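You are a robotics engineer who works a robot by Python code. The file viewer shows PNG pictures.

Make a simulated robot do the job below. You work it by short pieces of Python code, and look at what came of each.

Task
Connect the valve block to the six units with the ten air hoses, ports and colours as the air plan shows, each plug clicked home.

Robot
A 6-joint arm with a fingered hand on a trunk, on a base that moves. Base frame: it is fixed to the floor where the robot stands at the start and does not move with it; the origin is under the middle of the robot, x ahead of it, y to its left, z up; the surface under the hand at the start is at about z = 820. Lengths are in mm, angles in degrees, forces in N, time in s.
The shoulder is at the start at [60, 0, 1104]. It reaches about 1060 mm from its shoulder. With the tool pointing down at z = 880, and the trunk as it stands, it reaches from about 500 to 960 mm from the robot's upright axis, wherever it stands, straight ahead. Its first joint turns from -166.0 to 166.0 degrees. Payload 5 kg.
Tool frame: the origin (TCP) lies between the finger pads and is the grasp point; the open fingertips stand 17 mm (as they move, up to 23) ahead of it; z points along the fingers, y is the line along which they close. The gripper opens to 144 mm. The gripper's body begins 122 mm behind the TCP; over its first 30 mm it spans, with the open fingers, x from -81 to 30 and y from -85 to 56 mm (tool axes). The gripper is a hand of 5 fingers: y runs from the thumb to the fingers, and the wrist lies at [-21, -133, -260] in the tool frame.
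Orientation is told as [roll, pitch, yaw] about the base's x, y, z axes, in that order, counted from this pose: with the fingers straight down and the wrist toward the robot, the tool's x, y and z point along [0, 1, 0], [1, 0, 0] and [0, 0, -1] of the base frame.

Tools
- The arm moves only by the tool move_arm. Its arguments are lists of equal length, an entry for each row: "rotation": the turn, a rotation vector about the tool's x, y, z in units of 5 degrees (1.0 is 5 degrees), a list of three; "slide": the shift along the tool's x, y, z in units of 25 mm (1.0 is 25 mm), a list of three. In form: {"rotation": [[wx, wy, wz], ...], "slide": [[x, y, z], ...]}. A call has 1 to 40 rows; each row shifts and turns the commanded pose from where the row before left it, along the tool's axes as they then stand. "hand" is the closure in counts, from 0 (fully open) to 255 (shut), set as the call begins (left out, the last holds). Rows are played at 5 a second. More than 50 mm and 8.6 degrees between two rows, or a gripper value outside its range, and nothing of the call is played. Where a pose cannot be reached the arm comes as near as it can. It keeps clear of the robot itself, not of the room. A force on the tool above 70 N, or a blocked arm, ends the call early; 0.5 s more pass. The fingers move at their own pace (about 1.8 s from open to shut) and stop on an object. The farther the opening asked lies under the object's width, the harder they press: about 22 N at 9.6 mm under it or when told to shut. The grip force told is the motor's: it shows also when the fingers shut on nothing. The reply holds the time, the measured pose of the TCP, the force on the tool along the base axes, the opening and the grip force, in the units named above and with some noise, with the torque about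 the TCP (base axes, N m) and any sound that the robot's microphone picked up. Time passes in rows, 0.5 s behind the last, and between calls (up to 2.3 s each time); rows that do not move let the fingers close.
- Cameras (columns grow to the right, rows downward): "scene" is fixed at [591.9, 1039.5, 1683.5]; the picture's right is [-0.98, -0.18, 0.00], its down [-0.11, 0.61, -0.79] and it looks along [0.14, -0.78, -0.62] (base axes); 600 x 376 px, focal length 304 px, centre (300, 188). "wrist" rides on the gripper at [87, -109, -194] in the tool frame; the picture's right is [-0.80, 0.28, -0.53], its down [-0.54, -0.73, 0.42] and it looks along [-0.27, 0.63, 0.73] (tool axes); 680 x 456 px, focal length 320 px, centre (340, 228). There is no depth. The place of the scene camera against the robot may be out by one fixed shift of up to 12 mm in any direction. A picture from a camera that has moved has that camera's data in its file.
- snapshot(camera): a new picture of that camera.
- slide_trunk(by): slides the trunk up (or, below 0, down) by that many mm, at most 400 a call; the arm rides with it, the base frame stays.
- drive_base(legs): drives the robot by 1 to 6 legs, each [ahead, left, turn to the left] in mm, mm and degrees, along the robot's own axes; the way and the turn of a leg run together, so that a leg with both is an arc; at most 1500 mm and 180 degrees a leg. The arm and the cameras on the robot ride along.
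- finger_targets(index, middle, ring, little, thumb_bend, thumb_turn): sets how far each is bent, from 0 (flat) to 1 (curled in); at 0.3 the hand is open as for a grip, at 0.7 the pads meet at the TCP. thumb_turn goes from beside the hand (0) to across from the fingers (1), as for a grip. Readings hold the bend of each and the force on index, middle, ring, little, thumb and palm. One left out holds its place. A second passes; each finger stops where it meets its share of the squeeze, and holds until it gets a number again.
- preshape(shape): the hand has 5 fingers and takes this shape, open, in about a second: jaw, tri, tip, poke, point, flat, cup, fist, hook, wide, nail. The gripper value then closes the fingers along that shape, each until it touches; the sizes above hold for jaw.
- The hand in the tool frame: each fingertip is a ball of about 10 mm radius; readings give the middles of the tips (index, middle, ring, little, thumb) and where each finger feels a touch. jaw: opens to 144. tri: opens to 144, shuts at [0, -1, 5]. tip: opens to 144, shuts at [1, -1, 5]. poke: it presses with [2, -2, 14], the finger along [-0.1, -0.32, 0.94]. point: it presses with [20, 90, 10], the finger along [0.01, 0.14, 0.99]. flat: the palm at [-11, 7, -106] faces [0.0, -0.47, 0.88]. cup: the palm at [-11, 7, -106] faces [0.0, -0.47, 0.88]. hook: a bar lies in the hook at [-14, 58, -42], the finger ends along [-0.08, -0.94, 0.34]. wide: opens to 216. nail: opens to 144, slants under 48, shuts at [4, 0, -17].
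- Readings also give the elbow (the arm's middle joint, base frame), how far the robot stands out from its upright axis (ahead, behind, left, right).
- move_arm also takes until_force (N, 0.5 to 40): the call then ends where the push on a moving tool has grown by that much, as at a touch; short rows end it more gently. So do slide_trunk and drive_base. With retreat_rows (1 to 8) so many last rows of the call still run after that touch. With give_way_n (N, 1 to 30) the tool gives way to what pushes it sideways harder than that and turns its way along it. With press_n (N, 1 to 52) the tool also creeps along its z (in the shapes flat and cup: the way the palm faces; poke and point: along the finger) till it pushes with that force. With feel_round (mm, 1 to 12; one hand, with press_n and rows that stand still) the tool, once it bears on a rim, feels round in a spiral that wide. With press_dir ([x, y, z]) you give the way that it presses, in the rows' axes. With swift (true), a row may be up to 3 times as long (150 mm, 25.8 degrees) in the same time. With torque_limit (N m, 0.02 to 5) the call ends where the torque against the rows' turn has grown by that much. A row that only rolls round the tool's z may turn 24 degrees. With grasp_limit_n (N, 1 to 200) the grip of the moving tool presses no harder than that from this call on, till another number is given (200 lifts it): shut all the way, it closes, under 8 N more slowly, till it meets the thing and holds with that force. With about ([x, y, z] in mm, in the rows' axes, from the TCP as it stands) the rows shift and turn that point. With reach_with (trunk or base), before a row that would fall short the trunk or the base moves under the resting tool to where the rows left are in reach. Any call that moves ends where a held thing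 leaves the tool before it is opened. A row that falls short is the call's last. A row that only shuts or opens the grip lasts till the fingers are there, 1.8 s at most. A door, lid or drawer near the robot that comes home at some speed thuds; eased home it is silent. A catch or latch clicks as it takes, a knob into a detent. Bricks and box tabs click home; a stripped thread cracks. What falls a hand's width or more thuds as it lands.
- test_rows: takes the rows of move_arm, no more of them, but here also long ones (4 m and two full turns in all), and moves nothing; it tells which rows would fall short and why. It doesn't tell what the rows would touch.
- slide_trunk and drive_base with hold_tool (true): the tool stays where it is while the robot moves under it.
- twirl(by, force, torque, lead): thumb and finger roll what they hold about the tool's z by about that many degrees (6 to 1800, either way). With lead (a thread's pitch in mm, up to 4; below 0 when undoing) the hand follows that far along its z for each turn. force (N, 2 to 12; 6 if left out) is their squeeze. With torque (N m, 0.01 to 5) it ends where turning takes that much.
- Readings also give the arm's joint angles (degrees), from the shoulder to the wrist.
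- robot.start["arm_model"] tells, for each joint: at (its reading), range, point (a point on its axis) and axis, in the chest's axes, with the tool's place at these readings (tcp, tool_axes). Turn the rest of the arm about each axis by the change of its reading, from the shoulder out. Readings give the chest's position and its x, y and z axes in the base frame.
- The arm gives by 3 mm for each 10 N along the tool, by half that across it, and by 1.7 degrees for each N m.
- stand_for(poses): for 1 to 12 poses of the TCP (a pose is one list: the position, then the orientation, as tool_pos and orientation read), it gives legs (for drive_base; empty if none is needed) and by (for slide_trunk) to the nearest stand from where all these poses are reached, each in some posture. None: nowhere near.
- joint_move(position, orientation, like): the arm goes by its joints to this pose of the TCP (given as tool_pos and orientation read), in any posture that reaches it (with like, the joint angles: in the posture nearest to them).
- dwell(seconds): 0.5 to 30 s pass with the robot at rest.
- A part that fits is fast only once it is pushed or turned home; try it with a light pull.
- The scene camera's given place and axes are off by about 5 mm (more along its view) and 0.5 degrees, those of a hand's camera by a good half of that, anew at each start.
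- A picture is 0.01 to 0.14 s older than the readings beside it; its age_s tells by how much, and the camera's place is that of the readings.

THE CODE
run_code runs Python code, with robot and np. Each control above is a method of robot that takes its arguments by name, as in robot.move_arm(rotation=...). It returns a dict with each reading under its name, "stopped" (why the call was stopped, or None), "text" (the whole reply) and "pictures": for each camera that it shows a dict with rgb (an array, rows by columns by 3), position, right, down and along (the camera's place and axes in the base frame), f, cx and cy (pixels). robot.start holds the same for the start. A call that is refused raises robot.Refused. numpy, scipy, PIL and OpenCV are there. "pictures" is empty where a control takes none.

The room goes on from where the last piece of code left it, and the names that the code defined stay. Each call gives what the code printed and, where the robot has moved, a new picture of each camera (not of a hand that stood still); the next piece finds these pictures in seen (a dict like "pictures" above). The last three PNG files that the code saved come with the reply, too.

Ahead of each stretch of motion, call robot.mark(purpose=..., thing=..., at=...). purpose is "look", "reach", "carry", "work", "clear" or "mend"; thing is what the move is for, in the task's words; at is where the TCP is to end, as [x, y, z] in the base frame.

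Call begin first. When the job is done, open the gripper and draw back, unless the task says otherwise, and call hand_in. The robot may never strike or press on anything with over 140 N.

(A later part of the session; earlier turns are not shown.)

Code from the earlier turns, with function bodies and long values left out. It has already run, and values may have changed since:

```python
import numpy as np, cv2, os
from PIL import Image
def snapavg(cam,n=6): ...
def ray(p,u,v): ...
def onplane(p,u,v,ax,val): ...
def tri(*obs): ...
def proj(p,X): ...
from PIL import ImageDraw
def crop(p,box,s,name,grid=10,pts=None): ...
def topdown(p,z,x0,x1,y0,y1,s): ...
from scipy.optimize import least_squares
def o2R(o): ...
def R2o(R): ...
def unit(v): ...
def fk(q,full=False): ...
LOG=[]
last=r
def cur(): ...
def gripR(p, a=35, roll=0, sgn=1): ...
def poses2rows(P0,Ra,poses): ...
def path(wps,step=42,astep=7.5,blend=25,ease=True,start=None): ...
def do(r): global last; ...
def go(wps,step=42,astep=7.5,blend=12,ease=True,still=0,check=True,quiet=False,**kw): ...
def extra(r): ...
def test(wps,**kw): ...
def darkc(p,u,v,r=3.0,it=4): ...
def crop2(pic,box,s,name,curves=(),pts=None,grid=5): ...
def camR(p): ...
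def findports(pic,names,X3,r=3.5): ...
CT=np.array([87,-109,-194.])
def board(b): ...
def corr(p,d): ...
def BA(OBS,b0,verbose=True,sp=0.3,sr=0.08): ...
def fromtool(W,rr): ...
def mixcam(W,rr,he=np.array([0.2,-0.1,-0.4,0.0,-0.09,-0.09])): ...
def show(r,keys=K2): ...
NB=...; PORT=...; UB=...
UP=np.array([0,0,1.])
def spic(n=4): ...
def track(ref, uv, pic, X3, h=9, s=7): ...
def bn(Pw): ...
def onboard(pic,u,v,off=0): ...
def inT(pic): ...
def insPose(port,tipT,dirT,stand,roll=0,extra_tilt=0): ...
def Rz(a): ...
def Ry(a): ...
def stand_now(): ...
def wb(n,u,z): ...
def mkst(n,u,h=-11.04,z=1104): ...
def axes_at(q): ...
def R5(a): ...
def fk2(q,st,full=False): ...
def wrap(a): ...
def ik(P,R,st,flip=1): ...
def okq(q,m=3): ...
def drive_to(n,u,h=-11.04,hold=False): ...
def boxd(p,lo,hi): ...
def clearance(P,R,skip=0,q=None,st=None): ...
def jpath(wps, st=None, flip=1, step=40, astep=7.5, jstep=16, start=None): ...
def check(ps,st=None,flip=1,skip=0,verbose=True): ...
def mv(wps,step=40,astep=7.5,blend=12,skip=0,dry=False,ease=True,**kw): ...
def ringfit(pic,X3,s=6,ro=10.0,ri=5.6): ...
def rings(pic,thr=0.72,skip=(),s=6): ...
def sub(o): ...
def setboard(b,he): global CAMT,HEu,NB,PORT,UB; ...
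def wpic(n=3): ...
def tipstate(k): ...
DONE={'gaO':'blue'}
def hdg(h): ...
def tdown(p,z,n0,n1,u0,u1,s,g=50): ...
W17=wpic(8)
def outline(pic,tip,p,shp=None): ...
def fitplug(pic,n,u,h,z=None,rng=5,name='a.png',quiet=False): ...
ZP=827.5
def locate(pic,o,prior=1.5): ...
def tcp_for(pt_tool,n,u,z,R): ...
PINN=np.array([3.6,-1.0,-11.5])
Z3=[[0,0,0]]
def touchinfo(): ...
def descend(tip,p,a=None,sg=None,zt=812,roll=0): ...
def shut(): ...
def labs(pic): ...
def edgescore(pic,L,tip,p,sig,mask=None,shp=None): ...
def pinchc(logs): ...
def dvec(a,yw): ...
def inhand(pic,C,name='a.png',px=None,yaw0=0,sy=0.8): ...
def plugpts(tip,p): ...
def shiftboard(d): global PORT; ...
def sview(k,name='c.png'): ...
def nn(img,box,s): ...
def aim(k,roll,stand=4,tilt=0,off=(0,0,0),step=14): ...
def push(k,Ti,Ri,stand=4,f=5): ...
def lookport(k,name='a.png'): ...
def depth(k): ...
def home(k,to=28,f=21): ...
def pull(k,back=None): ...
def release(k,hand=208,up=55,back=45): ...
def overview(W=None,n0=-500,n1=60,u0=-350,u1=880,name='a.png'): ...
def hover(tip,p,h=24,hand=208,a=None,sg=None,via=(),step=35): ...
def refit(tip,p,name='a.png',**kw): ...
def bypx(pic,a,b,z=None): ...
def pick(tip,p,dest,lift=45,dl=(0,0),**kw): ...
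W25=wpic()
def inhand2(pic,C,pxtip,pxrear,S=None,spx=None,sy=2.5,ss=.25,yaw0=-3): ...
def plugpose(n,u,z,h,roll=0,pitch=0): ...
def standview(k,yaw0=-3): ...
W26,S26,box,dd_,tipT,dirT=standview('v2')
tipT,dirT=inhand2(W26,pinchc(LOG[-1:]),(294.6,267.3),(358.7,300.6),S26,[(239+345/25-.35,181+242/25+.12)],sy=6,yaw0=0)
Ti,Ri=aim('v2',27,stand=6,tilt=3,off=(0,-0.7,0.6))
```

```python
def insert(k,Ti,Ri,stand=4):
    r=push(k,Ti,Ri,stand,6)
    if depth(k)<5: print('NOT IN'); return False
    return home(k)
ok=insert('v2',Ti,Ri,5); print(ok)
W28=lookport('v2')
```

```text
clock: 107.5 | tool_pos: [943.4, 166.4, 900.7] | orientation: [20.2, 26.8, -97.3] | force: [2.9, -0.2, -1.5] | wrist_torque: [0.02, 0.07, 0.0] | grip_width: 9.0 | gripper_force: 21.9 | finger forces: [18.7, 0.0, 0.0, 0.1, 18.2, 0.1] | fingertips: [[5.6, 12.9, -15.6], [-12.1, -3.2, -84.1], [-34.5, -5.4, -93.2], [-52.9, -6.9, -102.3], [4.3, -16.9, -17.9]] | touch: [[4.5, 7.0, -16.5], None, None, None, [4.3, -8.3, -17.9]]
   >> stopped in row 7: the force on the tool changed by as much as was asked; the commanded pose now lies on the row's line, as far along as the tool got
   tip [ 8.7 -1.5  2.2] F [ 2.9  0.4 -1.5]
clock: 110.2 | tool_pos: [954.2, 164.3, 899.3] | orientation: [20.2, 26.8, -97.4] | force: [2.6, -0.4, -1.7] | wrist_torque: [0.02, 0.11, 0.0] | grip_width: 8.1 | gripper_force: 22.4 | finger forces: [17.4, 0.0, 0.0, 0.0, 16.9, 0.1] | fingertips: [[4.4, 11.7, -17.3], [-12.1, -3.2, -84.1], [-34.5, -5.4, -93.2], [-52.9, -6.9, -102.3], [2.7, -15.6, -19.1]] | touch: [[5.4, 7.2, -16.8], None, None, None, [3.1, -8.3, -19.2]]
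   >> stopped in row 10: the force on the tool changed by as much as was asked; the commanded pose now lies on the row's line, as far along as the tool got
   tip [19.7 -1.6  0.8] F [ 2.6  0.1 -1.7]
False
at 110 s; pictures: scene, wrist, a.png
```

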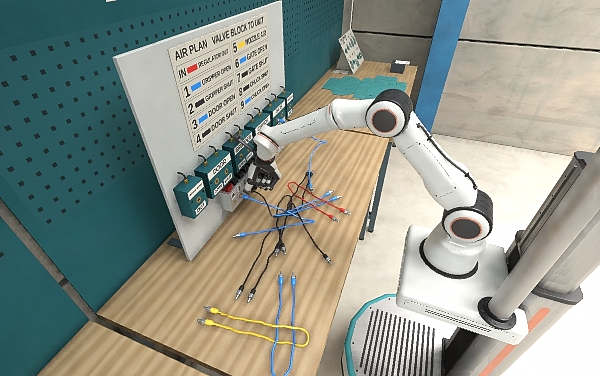

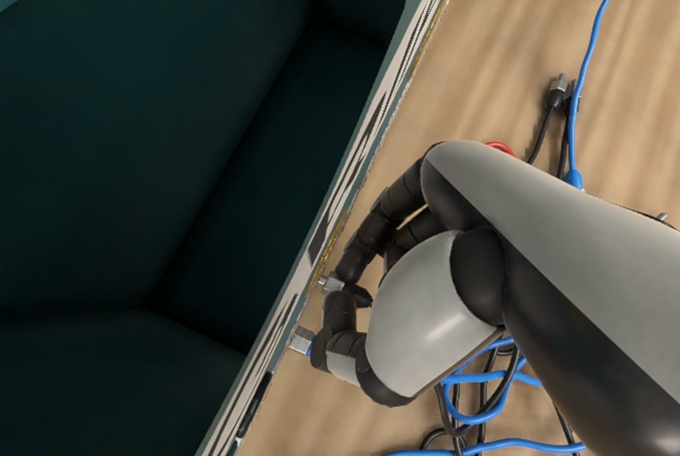

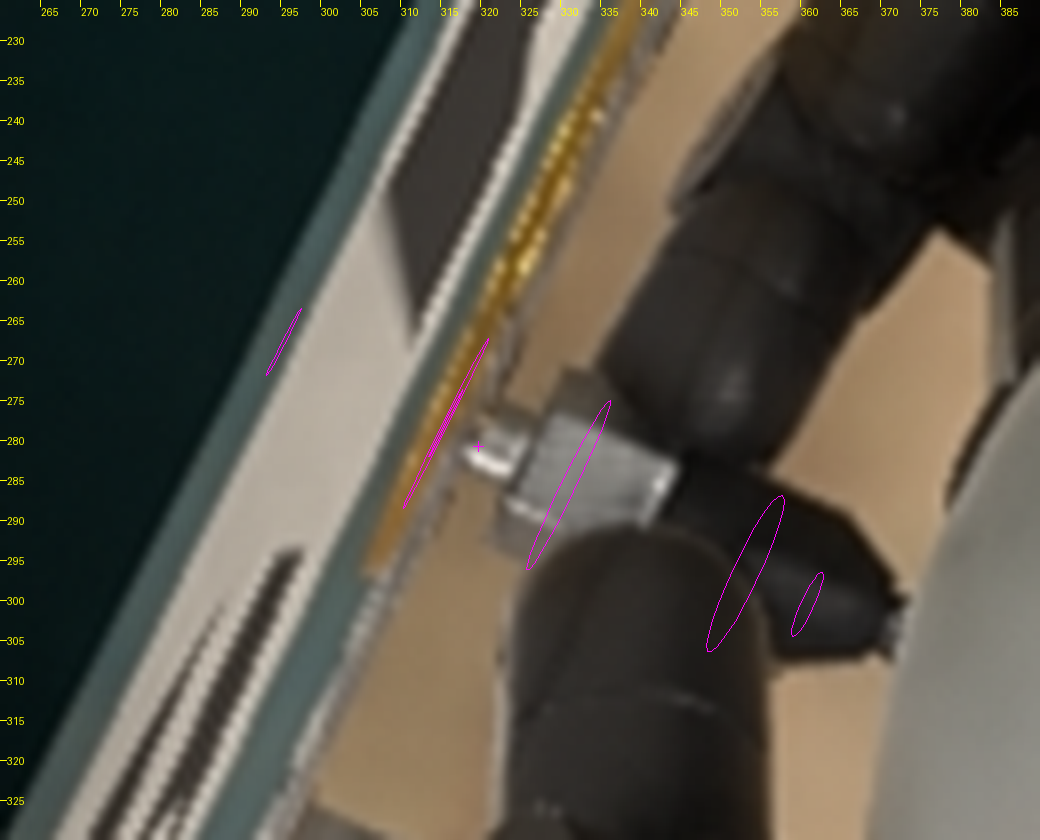

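```python
robot.mark(purpose='mend',thing='black hose plug in valve port 2',at=(PORT['v2']-22*NB-14*UP).round().tolist())
r=go([(cur()[0],cur()[1])],blend=0,hand=218,still=1)
PC=np.array([4.2,-0.8,-17.0])
Rn=gripR(NB,25,27); Tn=PORT['v2']-0.5*UB-(41-11.7)*NB-Rn@PC
r=go([(Tn,Rn)],step=6,astep=3,blend=0)
dirT=Rn.T@NB; tipT=PC+41*dirT
W29=lookport('v2')
```

```text
clock: 111.8 | tool_pos: [952.0, 165.5, 900.3] | orientation: [20.2, 26.8, -97.4] | force: [0.5, -0.2, -0.8] | mean force: [1.22, 0.04, -0.52] | wrist_torque: [-0.03, -0.02, 0.04] | grip_width: 21.5 | gripper_force: 0.0 | finger forces: [0.1, 0.0, 0.1, 0.0, 0.0, 0.0] | fingertips: [[4.2, 20.7, -15.9], [-11.9, -6.6, -67.6], [-35.2, -9.6, -78.9], [-51.7, -10.6, -89.4], [2.3, -22.3, -16.5]]
clock: 112.9 | tool_pos: [943.3, 167.8, 900.6] | orientation: [25.2, 27.0, -100.8] | force: [0.8, -0.6, -0.2] | wrist_torque: [0.03, 0.0, 0.04] | grip_width: 21.5 | gripper_force: 0.1 | finger forces: [0.0, 0.0, 0.1, 0.0, 0.1, 0.0] | fingertips: [[4.2, 20.7, -15.9], [-11.8, -5.4, -66.7], [-35.2, -9.6, -78.9], [-52.4, -10.8, -88.1], [2.3, -22.3, -16.5]]
at 113 s; pictures: scene, wrist, a.png
```

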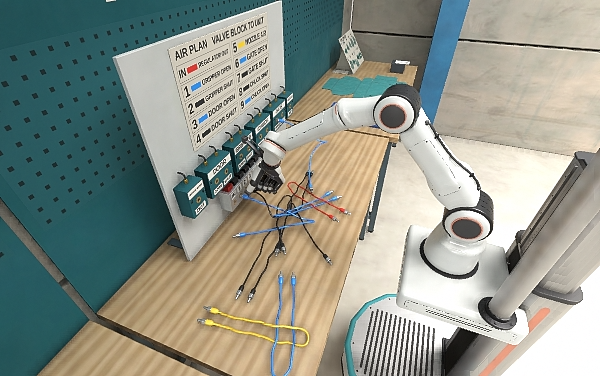

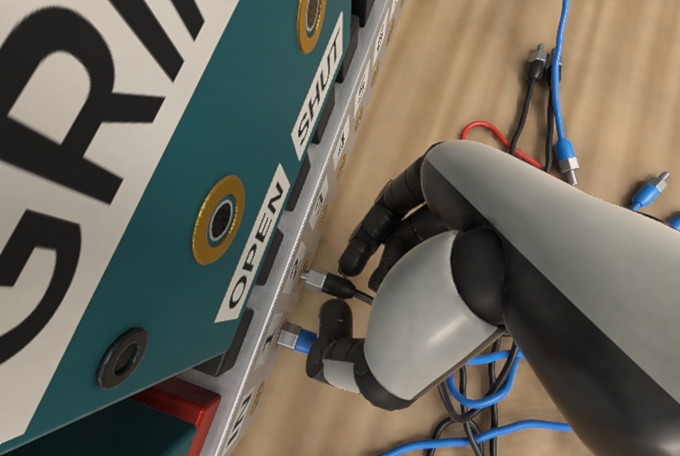

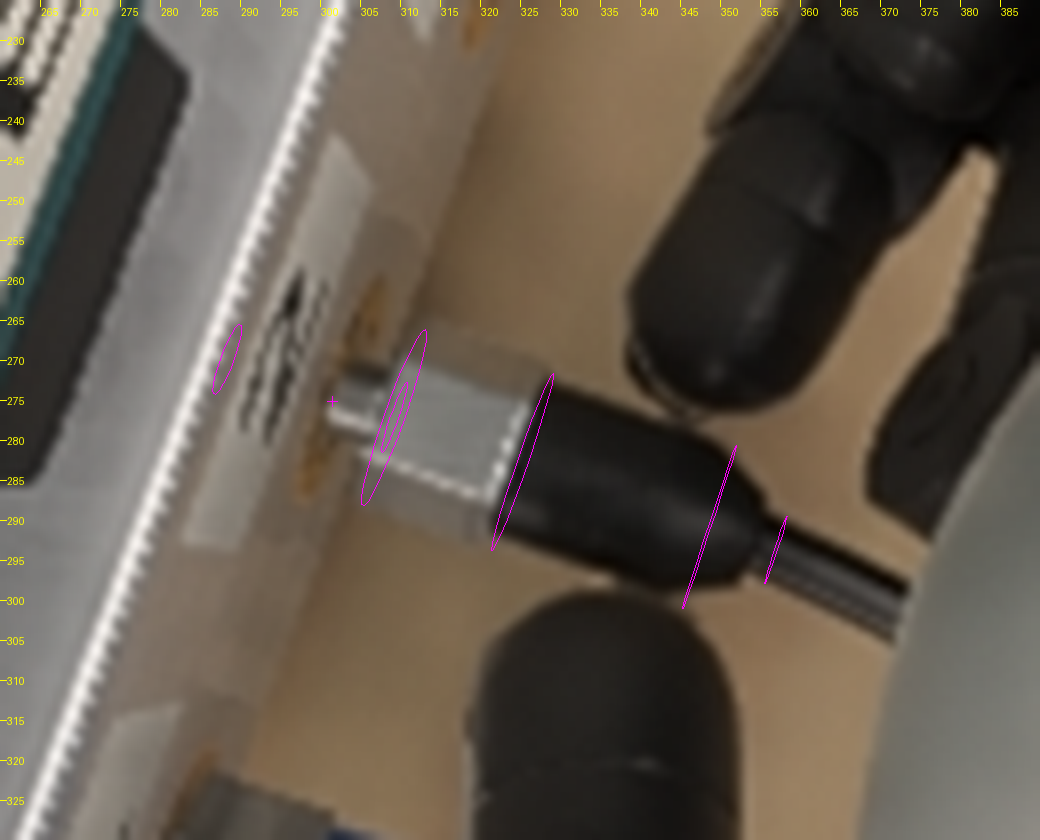

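```python
r=do(robot.move_arm(rotation=Z3*3,slide=Z3*3,hand=255)); show(r); tipstate('v2')
ok=home('v2',to=28,f=26); print(ok)
W29=lookport('v2')
```

```text
clock: 114.6 | tool_pos: [943.3, 167.8, 900.1] | orientation: [25.2, 27.1, -100.8] | force: [-0.6, 0.1, 0.4] | mean force: [-0.13, 0.1, 0.31] | wrist_torque: [0.02, 0.02, -0.06] | grip_width: 9.7 | gripper_force: 21.8 | finger forces: [18.6, 0.0, 0.1, 0.1, 18.5, 0.0] | fingertips: [[5.3, 14.0, -16.9], [-11.7, -6.4, -79.1], [-34.6, -8.7, -89.3], [-51.8, -8.3, -96.7], [3.4, -15.9, -17.1]] | touch: [[4.5, 7.4, -17.3], None, None, None, [3.1, -8.0, -18.4]]
   tip [10.9 -0.9 -0.2] F [-0.1  0.1  0.3]
clock: 116.7 | tool_pos: [954.6, 165.9, 899.6] | orientation: [25.1, 27.3, -101.4] | force: [-20.3, 4.2, 0.6] | wrist_torque: [-0.04, -0.25, -0.24] | grip_width: 10.6 | gripper_force: 21.5 | finger forces: [20.5, 0.0, 0.0, 0.0, 21.8, 0.0] | fingertips: [[5.3, 14.0, -16.9], [-11.3, -3.2, -83.3], [-34.6, -7.5, -93.4], [-52.0, -7.6, -100.5], [-1.0, -15.9, -18.7]] | touch: [[4.0, 7.1, -16.9], None, None, None, [-0.8, -8.1, -18.7]]
   >> heard: snap
   tip [22.3 -1.  -0.8] F [-20.7   0.3   0.6]
True
at 117 s; pictures: scene, wrist, a.png
```

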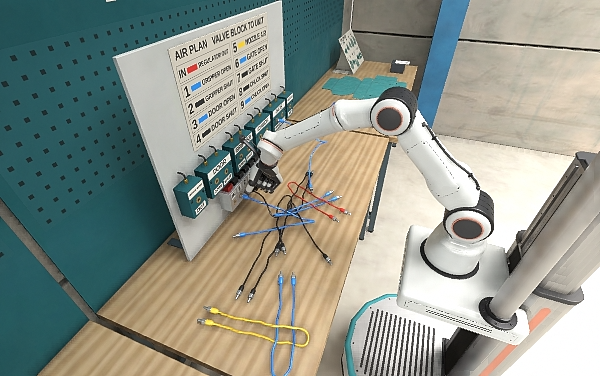

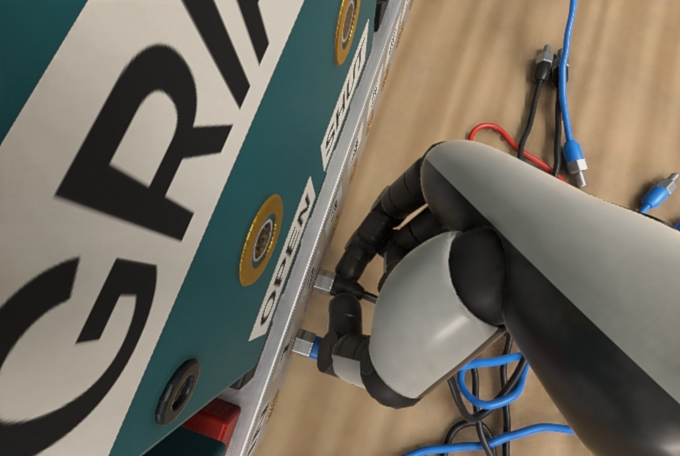

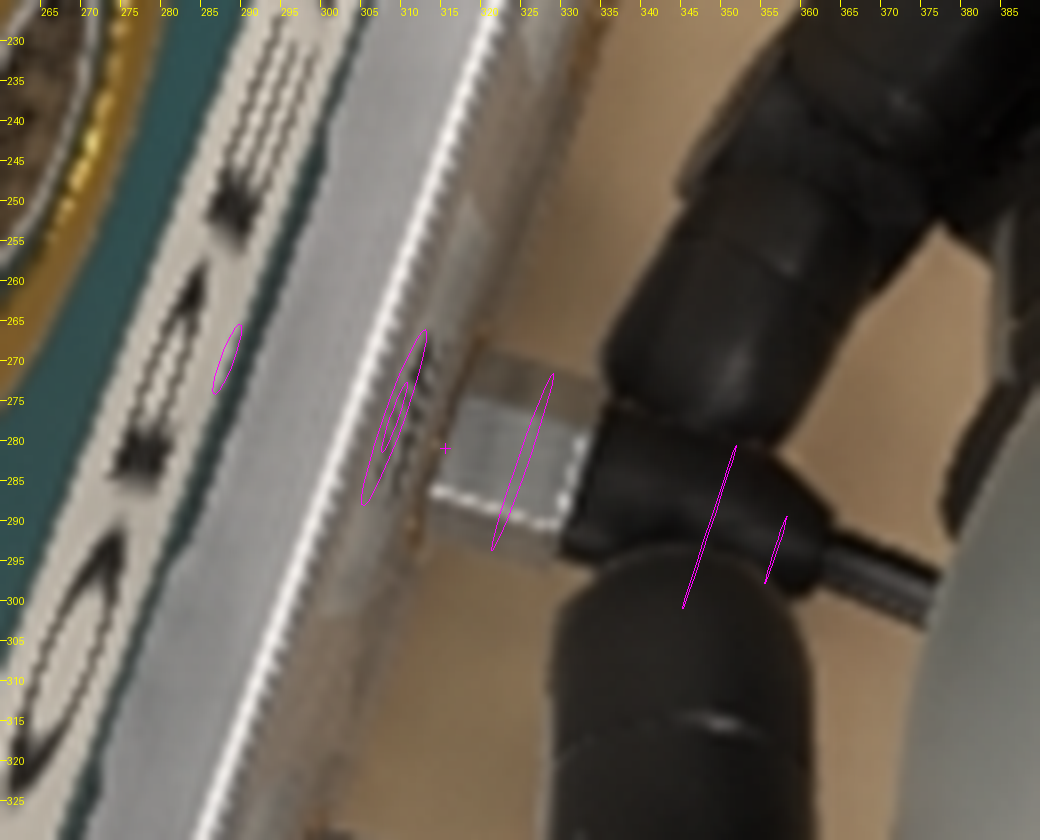

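```python
if pull('v2'):
    w=release('v2'); r=mv(w,step=22,quiet=True)
    robot.mark(purpose='reach',thing='red hose plug',at=wb(-385,180,816).round().tolist())
    r=mv([(wb(-190,260,1010),gripR(hdg(45),18,10),'o'),(wb(-290,190,985),gripR(hdg(105),21),'o')],hand=208); print(r['joint angles'])
    W30=wpic(6); S30=spic(8)
    crop(S30,(225,160,365,290),8,'a.png')
    crop(W30,(60,130,400,456),4,'b.png',grid=20)
```

```text
tip [20.4  0.5 -0.9] F [5.2 0.4 0.3]
   pull holds 5.2
   open 27.2 [0.0, 0.0, 0.0, 0.0, 0.0, 0.1] [1.1, 0.1, -0.1]
CHECK True 5 rows; qmin [  6.  28.   0.  87. -28.  42.  94.] qmax [  8.  37.   0.  95. -26.  43.  98.] dq 3.0 clear (np.float64(15.9), ('block', 1)) row 0
CHECK True 17 rows; qmin [  9.   8.   0.  96. -25.  32. -98.] qmax [ 41.  26.   0. 114.  31.  69.  90.] dq 14.0 clear (np.float64(68.3), ('block', 1)) row 0
clock: 126.0 | tool_pos: [664.0, 110.7, 986.4] | orientation: [20.7, 0.1, 4.3] | force: [0.3, -0.5, -0.3] | wrist_torque: [0.0, -0.01, 0.0] | grip_width: 27.2 | gripper_force: 0.1 | finger forces: [0.0, 0.0, 0.0, 0.1, 0.0, 0.0] | fingertips: [[4.6, 24.0, -16.2], [-12.8, -5.7, -66.6], [-35.6, -10.3, -79.7], [-50.9, -11.7, -88.2], [2.1, -25.1, -18.0]]
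[41.0, 16.2, 0.0, 109.9, 31.3, 69.1, -97.8]
at 126 s; pictures: scene, wrist, a.png, b.png
```

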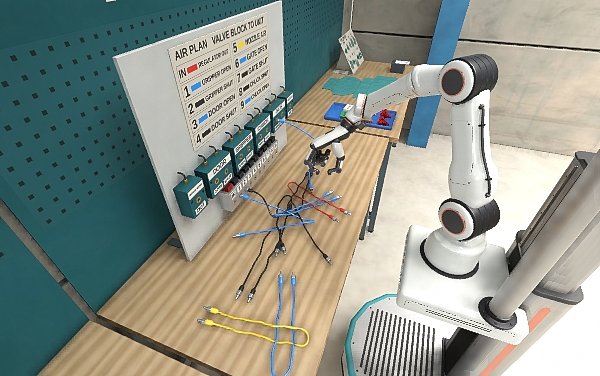

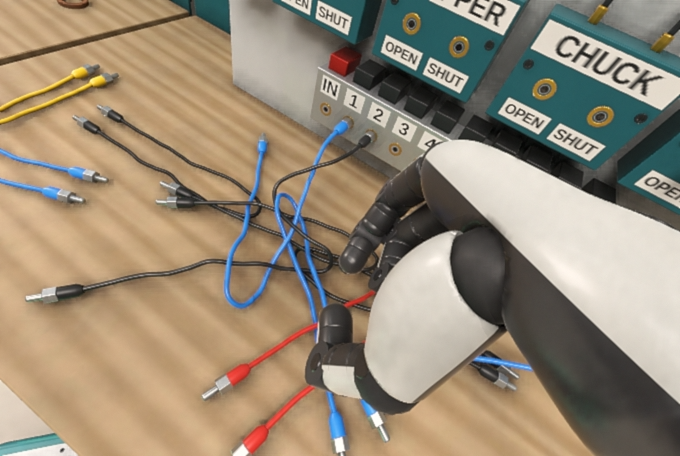

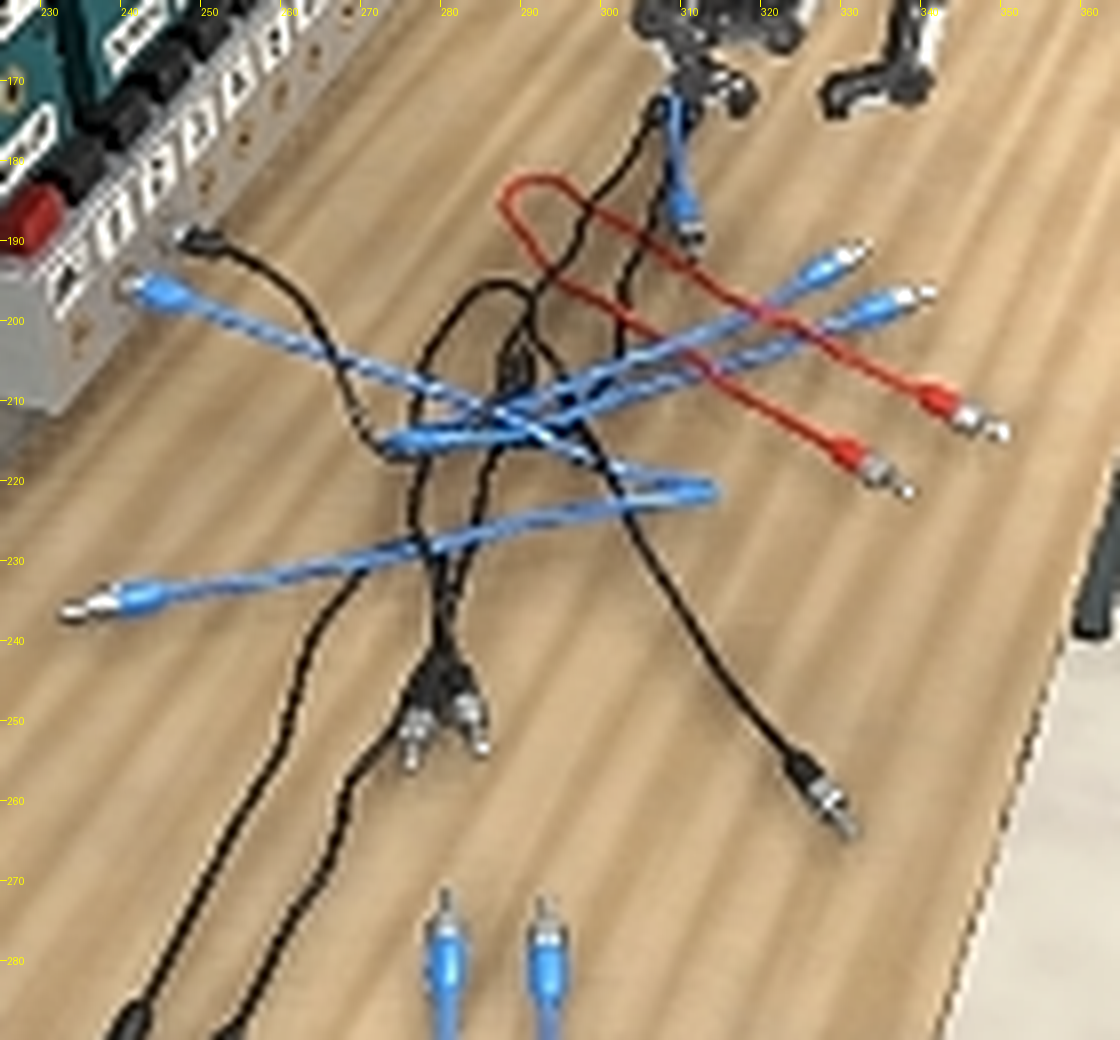

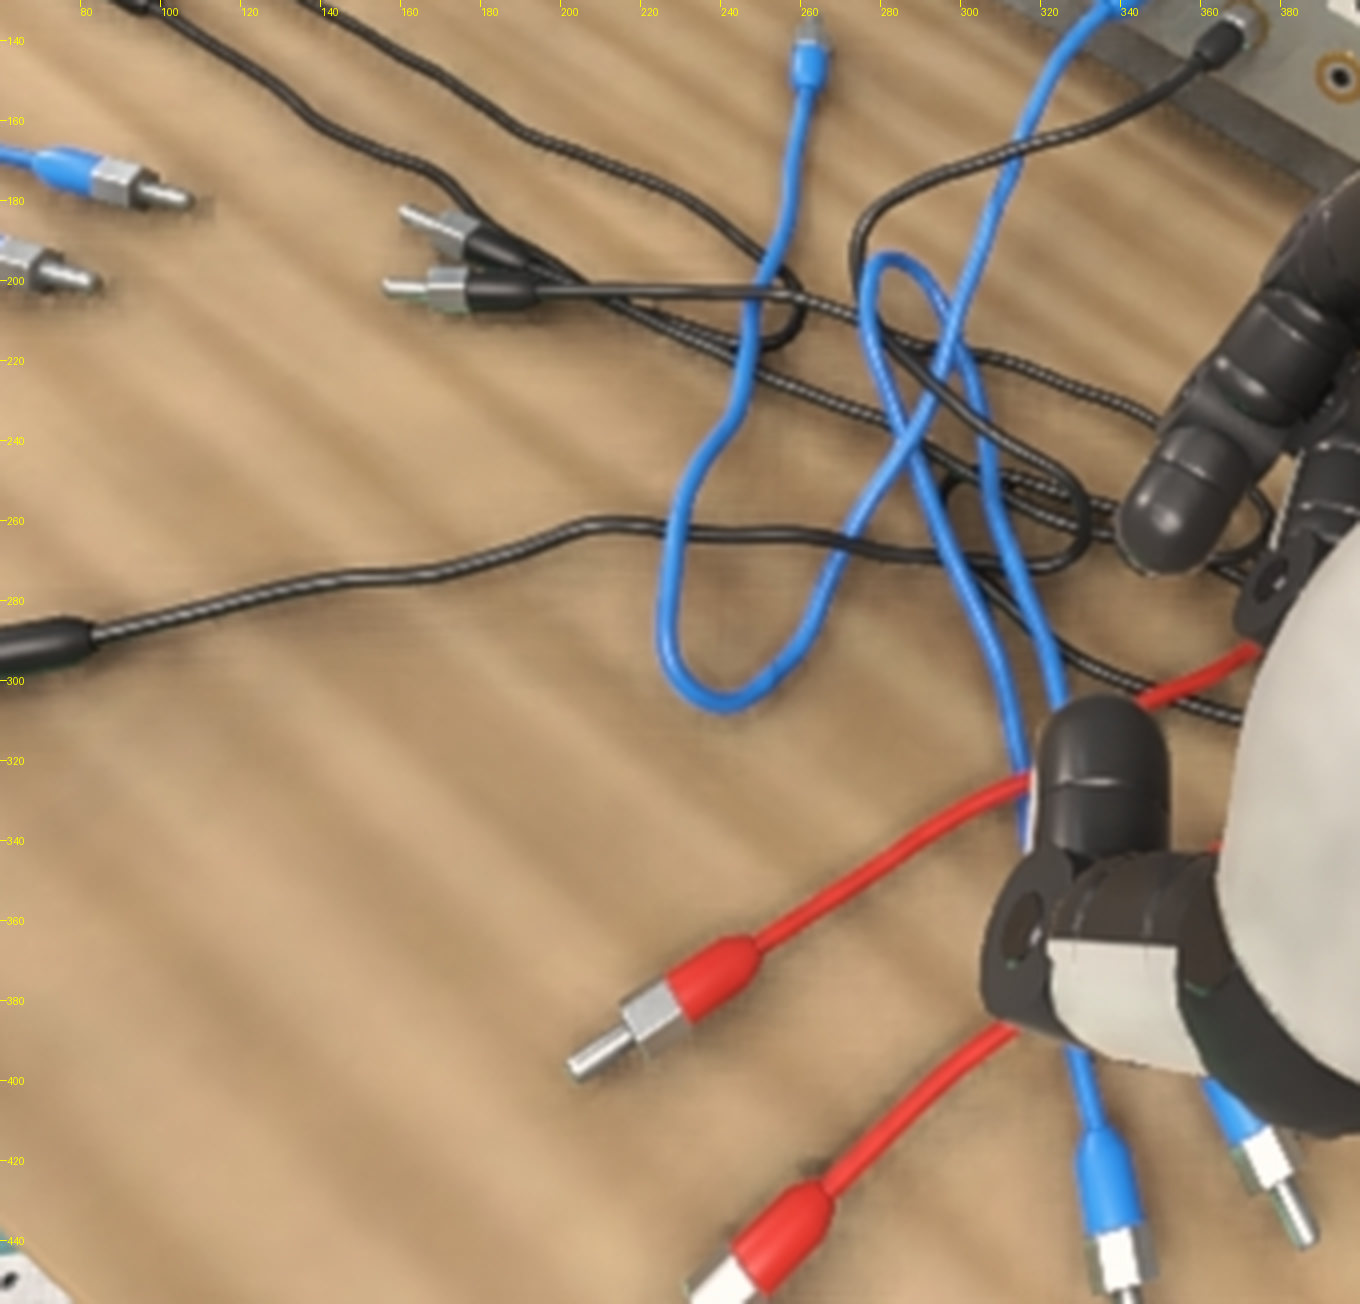

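```python
COL='red'
tdown(W30,827.5,-470,-100,-80,420,2.6,g=20).save('b.png')
t_,p_=fitplug(W17,-397,182,160,name=None,rng=10)
q=onplane(W30,60+735/4,130+1265/4,2,ZP); q2=onplane(W30,60+828/4,130+1195/4,2,ZP); print(bn(q),bn(q2))
p_=unit(q-q2); t_=q2+51*p_
A=22; SG=38
hover(t_,p_); W31,t_,p_=refit(t_,p_,rng=7.5)
```

```text
plug middle n,u,heading [-399.5  180.2  163.6] score 12.78
[-389.83  190.89  827.5 ] [-367.4   182.05  827.5 ]
CHECK True 9 rows; qmin [  38.   18.    0.   98.    2.   71. -143.] qmax [  41.   40.    0.  109.   29.   92. -101.] dq 6.0 clear (np.float64(24.2), ('table', 1)) row 8
plug middle n,u,heading [-390.9  188.5  172.6] score 12.02
at 128 s; pictures: scene, wrist, b.png, a.png
```

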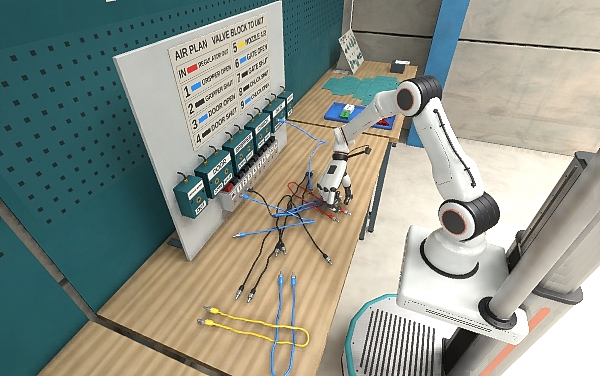

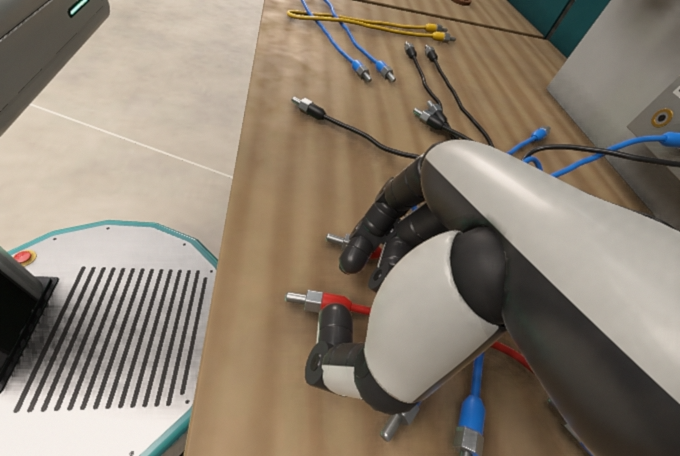

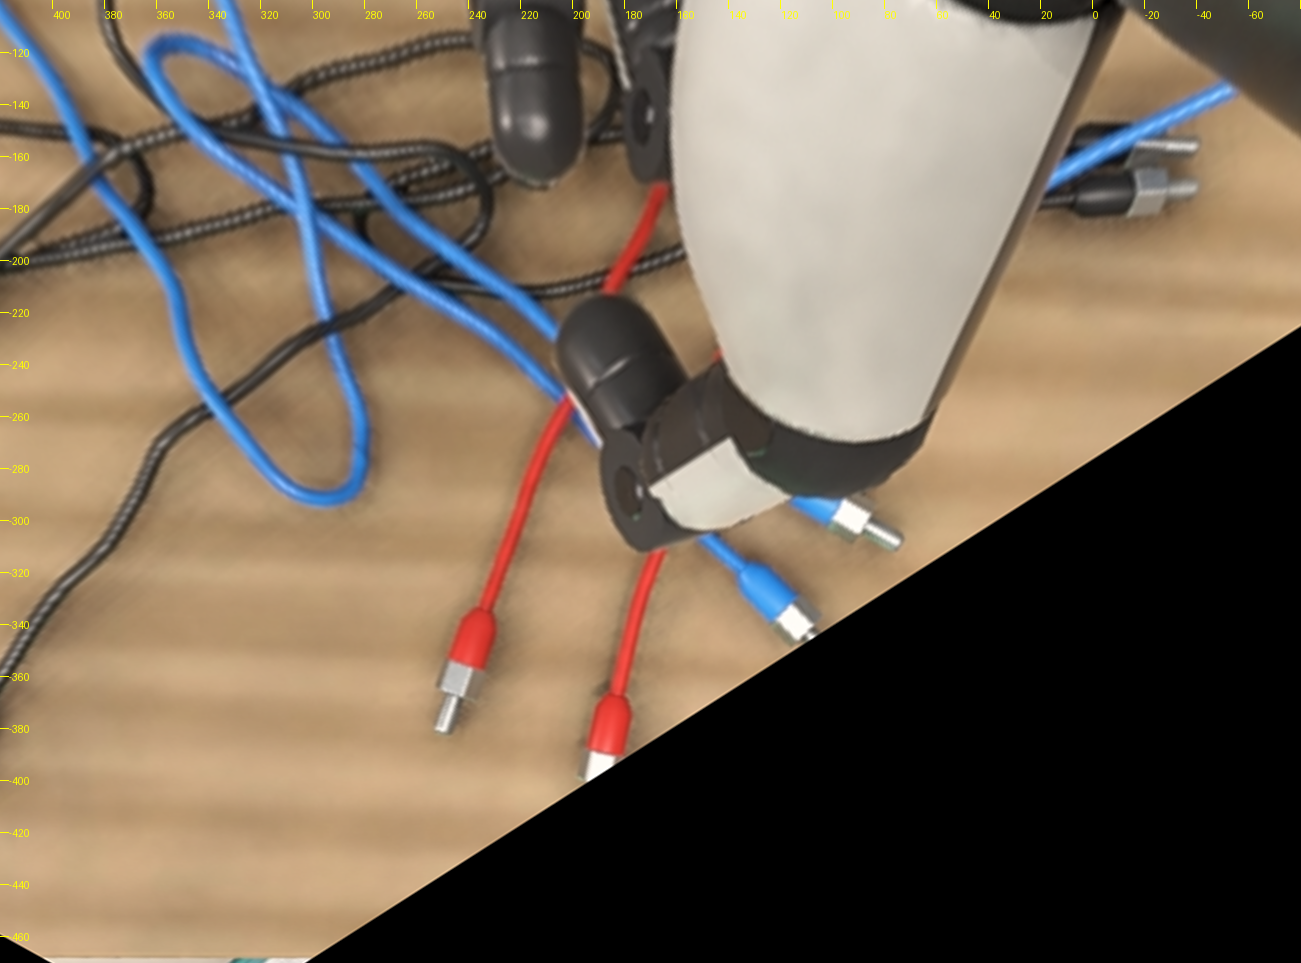

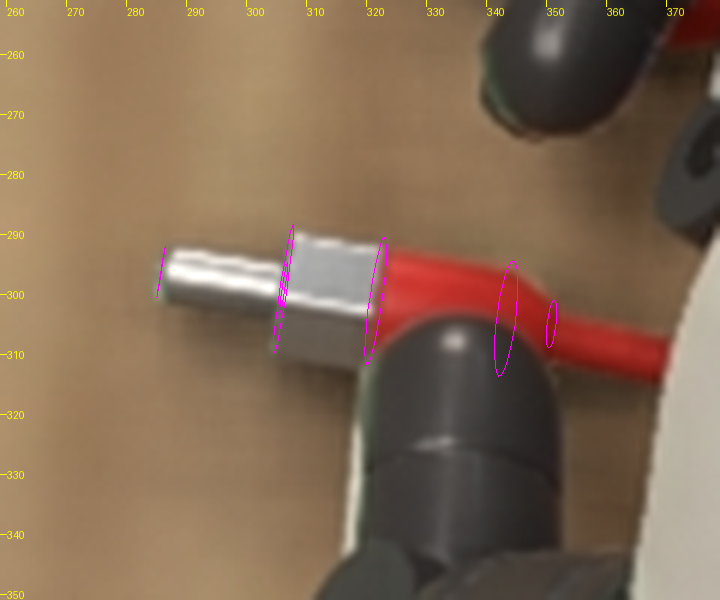

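```python
t_,p_=bypx(W31,(285.6,296.5),(351,306.3))
def descend(tip,p,a=None,sg=None,zt=811,roll=0):
    Rg=gripR(p,a or A,roll); T=tip-(sg or SG)*p-Rg@PINN; P,R=cur()
    T1=T.copy(); T1[2]=max(min(P[2]-5,832),zt+6); T2=T.copy(); T2[2]=zt
    go([(T1,Rg)],step=12,astep=6,blend=0,ease=False,quiet=True)
    r=go([(T2,Rg)],step=5,blend=0,ease=False,until_force=3); touchinfo(); return r
r=pick(t_,p_,'vIN')
W32=wpic(); tipT,dirT=inhand(W32,pinchc(LOG[-1:]),yaw0=-2)
```

```text
by pixels: middle [-390.4  187.9  827.5] heading 171.6 len 50.6
clock: 130.8 | tool_pos: [574.1, 125.9, 814.9] | orientation: [21.8, 0.0, 70.6] | force: [-0.1, -0.9, 1.5] | wrist_torque: [0.04, -0.02, -0.03] | grip_width: 27.2 | gripper_force: 0.1 | finger forces: [0.7, 0.1, 0.0, 0.0, 0.1, 0.1] | fingertips: [[2.9, 24.1, -16.5], [-12.8, -5.7, -66.6], [-35.6, -10.3, -79.7], [-50.9, -11.7, -88.2], [2.1, -25.1, -18.0]] | touch: [[-3.6, 16.9, -6.5], None, None, None, None]
   >> stopped in row 4: the force on the tool changed by as much as was asked; the commanded pose now lies on the row's line, as far along as the tool got
   touch at [[-373.0, 205.0, 820.0], None, None, None, None]
clock: 133.2 | tool_pos: [574.9, 125.6, 812.9] | orientation: [21.9, 0.1, 70.6] | force: [0.8, -1.3, 3.7] | mean force: [0.61, -0.17, 2.55] | wrist_torque: [-0.05, 0.02, -0.01] | grip_width: 10.1 | gripper_force: 22.0 | finger forces: [17.6, 0.0, 0.0, 0.0, 19.0, 0.0] | fingertips: [[6.3, 12.6, -15.6], [-12.1, -3.1, -82.9], [-35.5, -6.5, -92.2], [-52.1, -8.7, -99.7], [3.3, -16.7, -18.6]] | touch: [[5.1, 7.2, -14.6], None, None, None, [2.3, -9.5, -15.2]]
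   touch at [[-379.0, 196.0, 828.0], None, None, None, [-378.0, 179.0, 828.0]]
clock: 135.0 | tool_pos: [574.1, 124.9, 857.8] | orientation: [22.1, 0.2, 70.7] | force: [1.4, 0.5, 0.4] | wrist_torque: [0.01, -0.03, 0.01] | grip_width: 9.8 | gripper_force: 10.1 | finger forces: [7.4, 0.0, 0.1, 0.0, 7.0, 0.0] | fingertips: [[4.0, 13.6, -16.6], [-12.1, -3.5, -84.1], [-35.8, -5.8, -93.1], [-51.9, -7.6, -101.3], [5.0, -17.9, -18.2]] | touch: [[3.3, 7.4, -13.8], None, None, None, [1.8, -9.1, -16.5]]
in hand: tip [37.5 -2.3 -3.5] station,angle,yaw,dy,dz [36.9 17.8 -2.  -0.2  0.4] C [  2.6  -0.8 -15.2] score 10.09 px [293.6 272.3] [362.2 298.6]
at 135 s; pictures: scene, wrist, a.png
```

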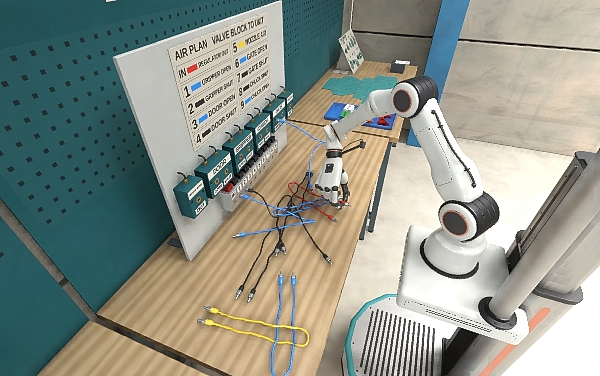

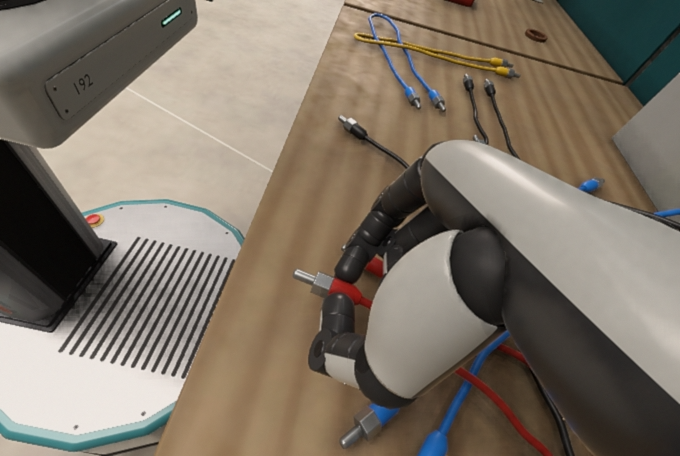

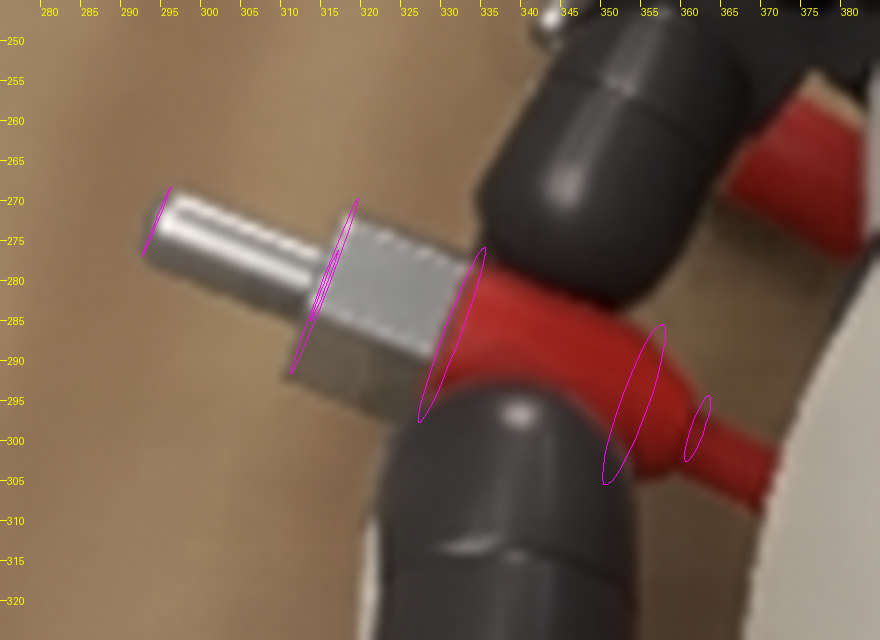

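```python
r=mv([plugpose(-410,130,980,175,0,12),plugpose(-420,40,1150,170,0,25)],step=28,astep=6,until_force=6)
S33=spic(6); crop(S33,(225,70,425,290),5,'a.png'); W33=wpic(); tipT,dirT=inhand(W33,pinchc(LOG[-1:]),yaw0=-2,name=None)
```

```text
CHECK: out of reach at [9, 10, 11, 12]
TEST: would fall short: row 8, 9, 10, 11, 12, 13 (row 8: joint 6 at its end (1 is at the shoulder); short by 8.0 mm and 1.0 degrees; no clear posture reaches the last pose from here; it does with the base 0.0 mm ahead and -300.0 to the left; it does with the tool turned by [-11.0, -28.0, 0.0] degrees about the base axes; with reach_with the robot looks for a place from which the rows are in reach)
Traceback (most recent call last):
  File "code66", line 2, in <module>
    r=mv([plugpose(-410,130,980,175,0,12),plugpose(-420,40,1150,170,0,25)],step=28,astep=6,until_force=6)
  File "code32", line 47, in mv
    assert ok,'not played'
           ^^
AssertionError: not played
at 135 s; pictures: scene, wrist
```

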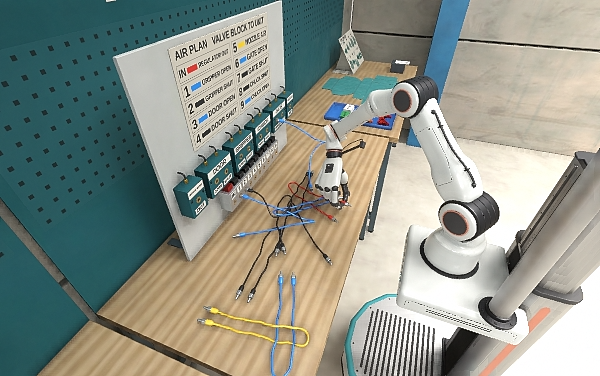

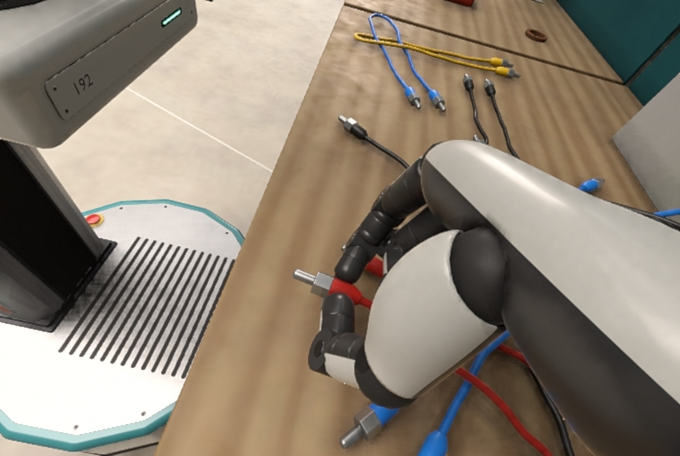

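```python
st=stand_now()
for h,roll,pit in((170,0,0),(160,0,5),(150,0,10),(140,0,15),(150,-25,15),(130,0,20)):
    print(h,roll,pit,ik(*plugpose(-430,70,1130,h,roll,pit),st))
for z in(1104,):
  for s_ in(st,mkst(-820,440),mkst(-780,440)):
    for roll,tl in((-15,6),(-45,0),(-45,3)):
        T_,R_=insPose(PORT['vIN'],tipT,dirT,-22,roll,tl); q=ik(T_,R_,s_); print(bn(s_[0]).round(),roll,tl,q,clearance(T_,R_,2,q,s_),bn(T_+R_@CT).round())
```

```text
170 0 0 [ 47.83  26.73   0.    75.69 -39.91 148.16 179.38]
160 0 5 [  49.52   28.21    0.     74.81  -36.91  148.23 -170.47]
150 0 10 [  51.59   29.4     0.     74.57  -32.9   147.56 -160.23]
140 0 15 [  53.98   30.13    0.     75.24  -27.64  145.78 -149.72]
150 -25 15 None
130 0 20 [  56.67   30.27    0.     77.01  -21.14  142.75 -139.07]
[-817.  372. 1105.] -15 6 [-17.4   51.42   0.    74.67 -86.79  80.51 125.19] (np.float64(-13.2), ('units', 17)) [  -6.  531. 1076.]
[-817.  372. 1105.] -45 0 [ -22.35   69.96    0.     56.06 -117.67  114.61  102.81] (np.float64(3.9), ('block', 3)) [ 15. 592. 979.]
[-817.  372. 1105.] -45 3 [ -22.33   68.16    0.     60.46 -117.92  111.77  108.61] (np.float64(3.7), ('block', 3)) [  4. 591. 979.]
[-820.  440. 1104.] -15 6 [-11.19  49.21   0.    78.6  -87.96  74.27 126.95] (np.float64(-13.2), ('units', 17)) [  -6.  531. 1076.]
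[-820.  440. 1104.] -45 0 [ -16.63   66.18    0.     63.4  -117.45  107.77  109.18] (np.float64(3.9), ('block', 3)) [ 15. 592. 979.]
[-820.  440. 1104.] -45 3 [ -16.51   64.7     0.     67.22 -118.35  105.33  114.58] (np.float64(3.7), ('block', 3)) [  4. 591. 979.]
[-780.  440. 1104.] -15 6 [-11.92  43.74   0.    88.64 -89.31  72.81 132.47] (np.float64(-13.2), ('units', 17)) [  -6.  531. 1076.]
[-780.  440. 1104.] -45 0 [ -17.65   60.35    0.     75.14 -116.89  107.76  115.14] (np.float64(3.9), ('block', 3)) [ 15. 592. 979.]
[-780.  440. 1104.] -45 3 [ -17.53   59.24    0.     78.34 -118.06  105.63  120.14] (np.float64(3.7), ('block', 3)) [  4. 591. 979.]
at 135 s; pictures: none, as the robot has not moved
```

```python
r=mv([plugpose(-410,140,960,162,0,6),plugpose(-430,70,1120,145,0,8)],step=28,astep=6)
S33=spic(6); crop(S33,(225,70,425,290),5,'a.png'); W33=wpic(); tipT,dirT=inhand(W33,pinchc(LOG[-1:]),yaw0=-2,name=None)
```

```text
CHECK True 11 rows; qmin [  36.   27.    0.   79.  -24.  100. -152.] qmax [  53.   39.    0.   94.   -7.  138. -150.] dq 5.0 clear (np.float64(55.3), ('table', 1)) row 0
clock: 137.7 | tool_pos: [501.1, 22.1, 1103.5] | orientation: [25.6, -0.1, 44.1] | force: [-0.1, 0.7, -1.5] | wrist_torque: [0.05, 0.03, 0.06] | grip_width: 7.3 | gripper_force: 22.0 | finger forces: [18.4, 0.1, 0.1, 0.0, 19.0, 0.1] | fingertips: [[6.4, 13.0, -15.8], [-12.0, -2.5, -82.8], [-35.8, -5.8, -93.1], [-51.9, -7.6, -101.3], [4.0, -16.3, -18.1]] | touch: [[2.1, 6.1, -10.0], None, None, None, [4.6, -9.0, -8.8]]
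in hand: tip [38.4 -2.6 -6. ] station,angle,yaw,dy,dz [35.3  5.5 -2.   0.   0. ] C [ 3.4 -1.5 -9.4] score 10.61 px [293.9 270.9] [356.8 302.8]
at 138 s; pictures: scene, wrist, a.png
```

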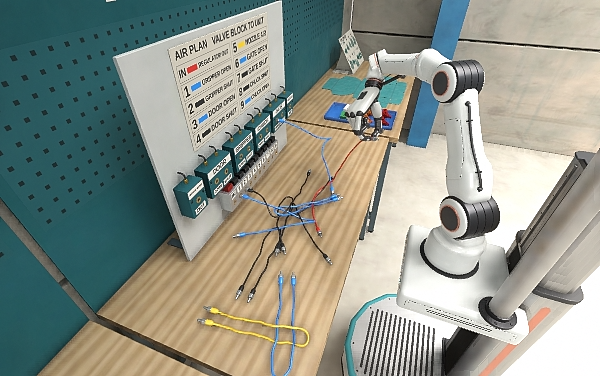

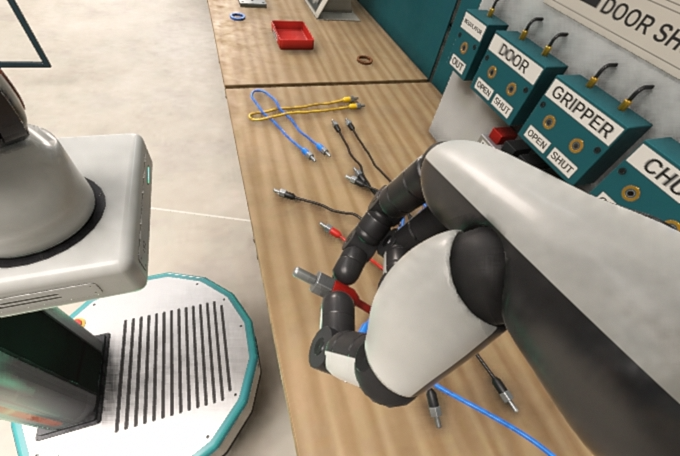

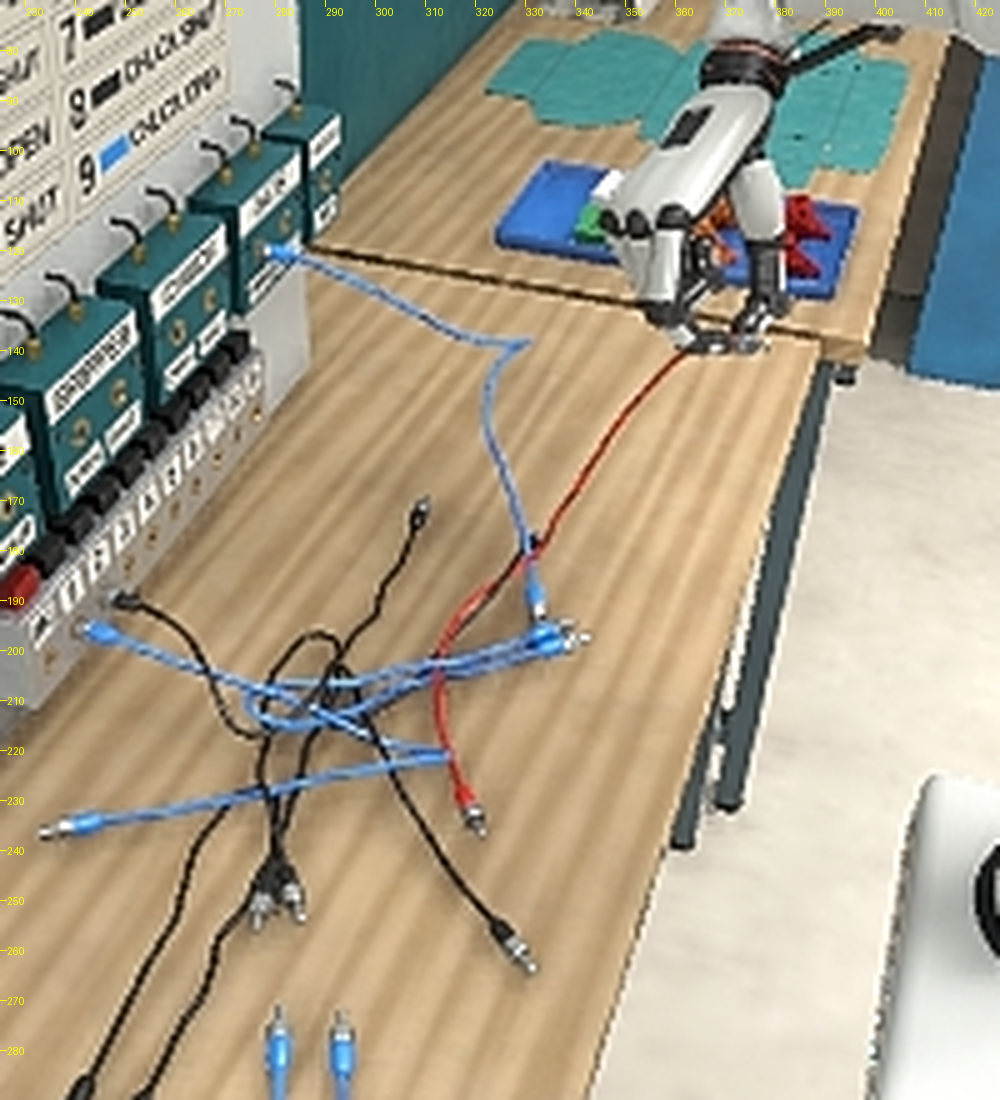

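```python
S33=spic(14); crop(S33,(295,155,355,240),13,'a.png',grid=10); crop(W33,(290,200,560,456),4,'b.png',grid=20)
for nm,px in(('K1 plug a',(500,392)),('K1 plug b',(433,405)),('R1',(333,231))): print(nm,bn(onplane(W33,*px,2,827.5)),proj(S33,onplane(W33,*px,2,827.5)))
```

```text
K1 plug a [-165.36  -15.81  827.5 ] [309.86 173.48]
K1 plug b [-274.32   -1.06  827.5 ] [331.01 180.17]
R1 [-321.96  327.73  827.5 ] [318.59 231.84]
at 138 s; pictures: a.png, b.png
```

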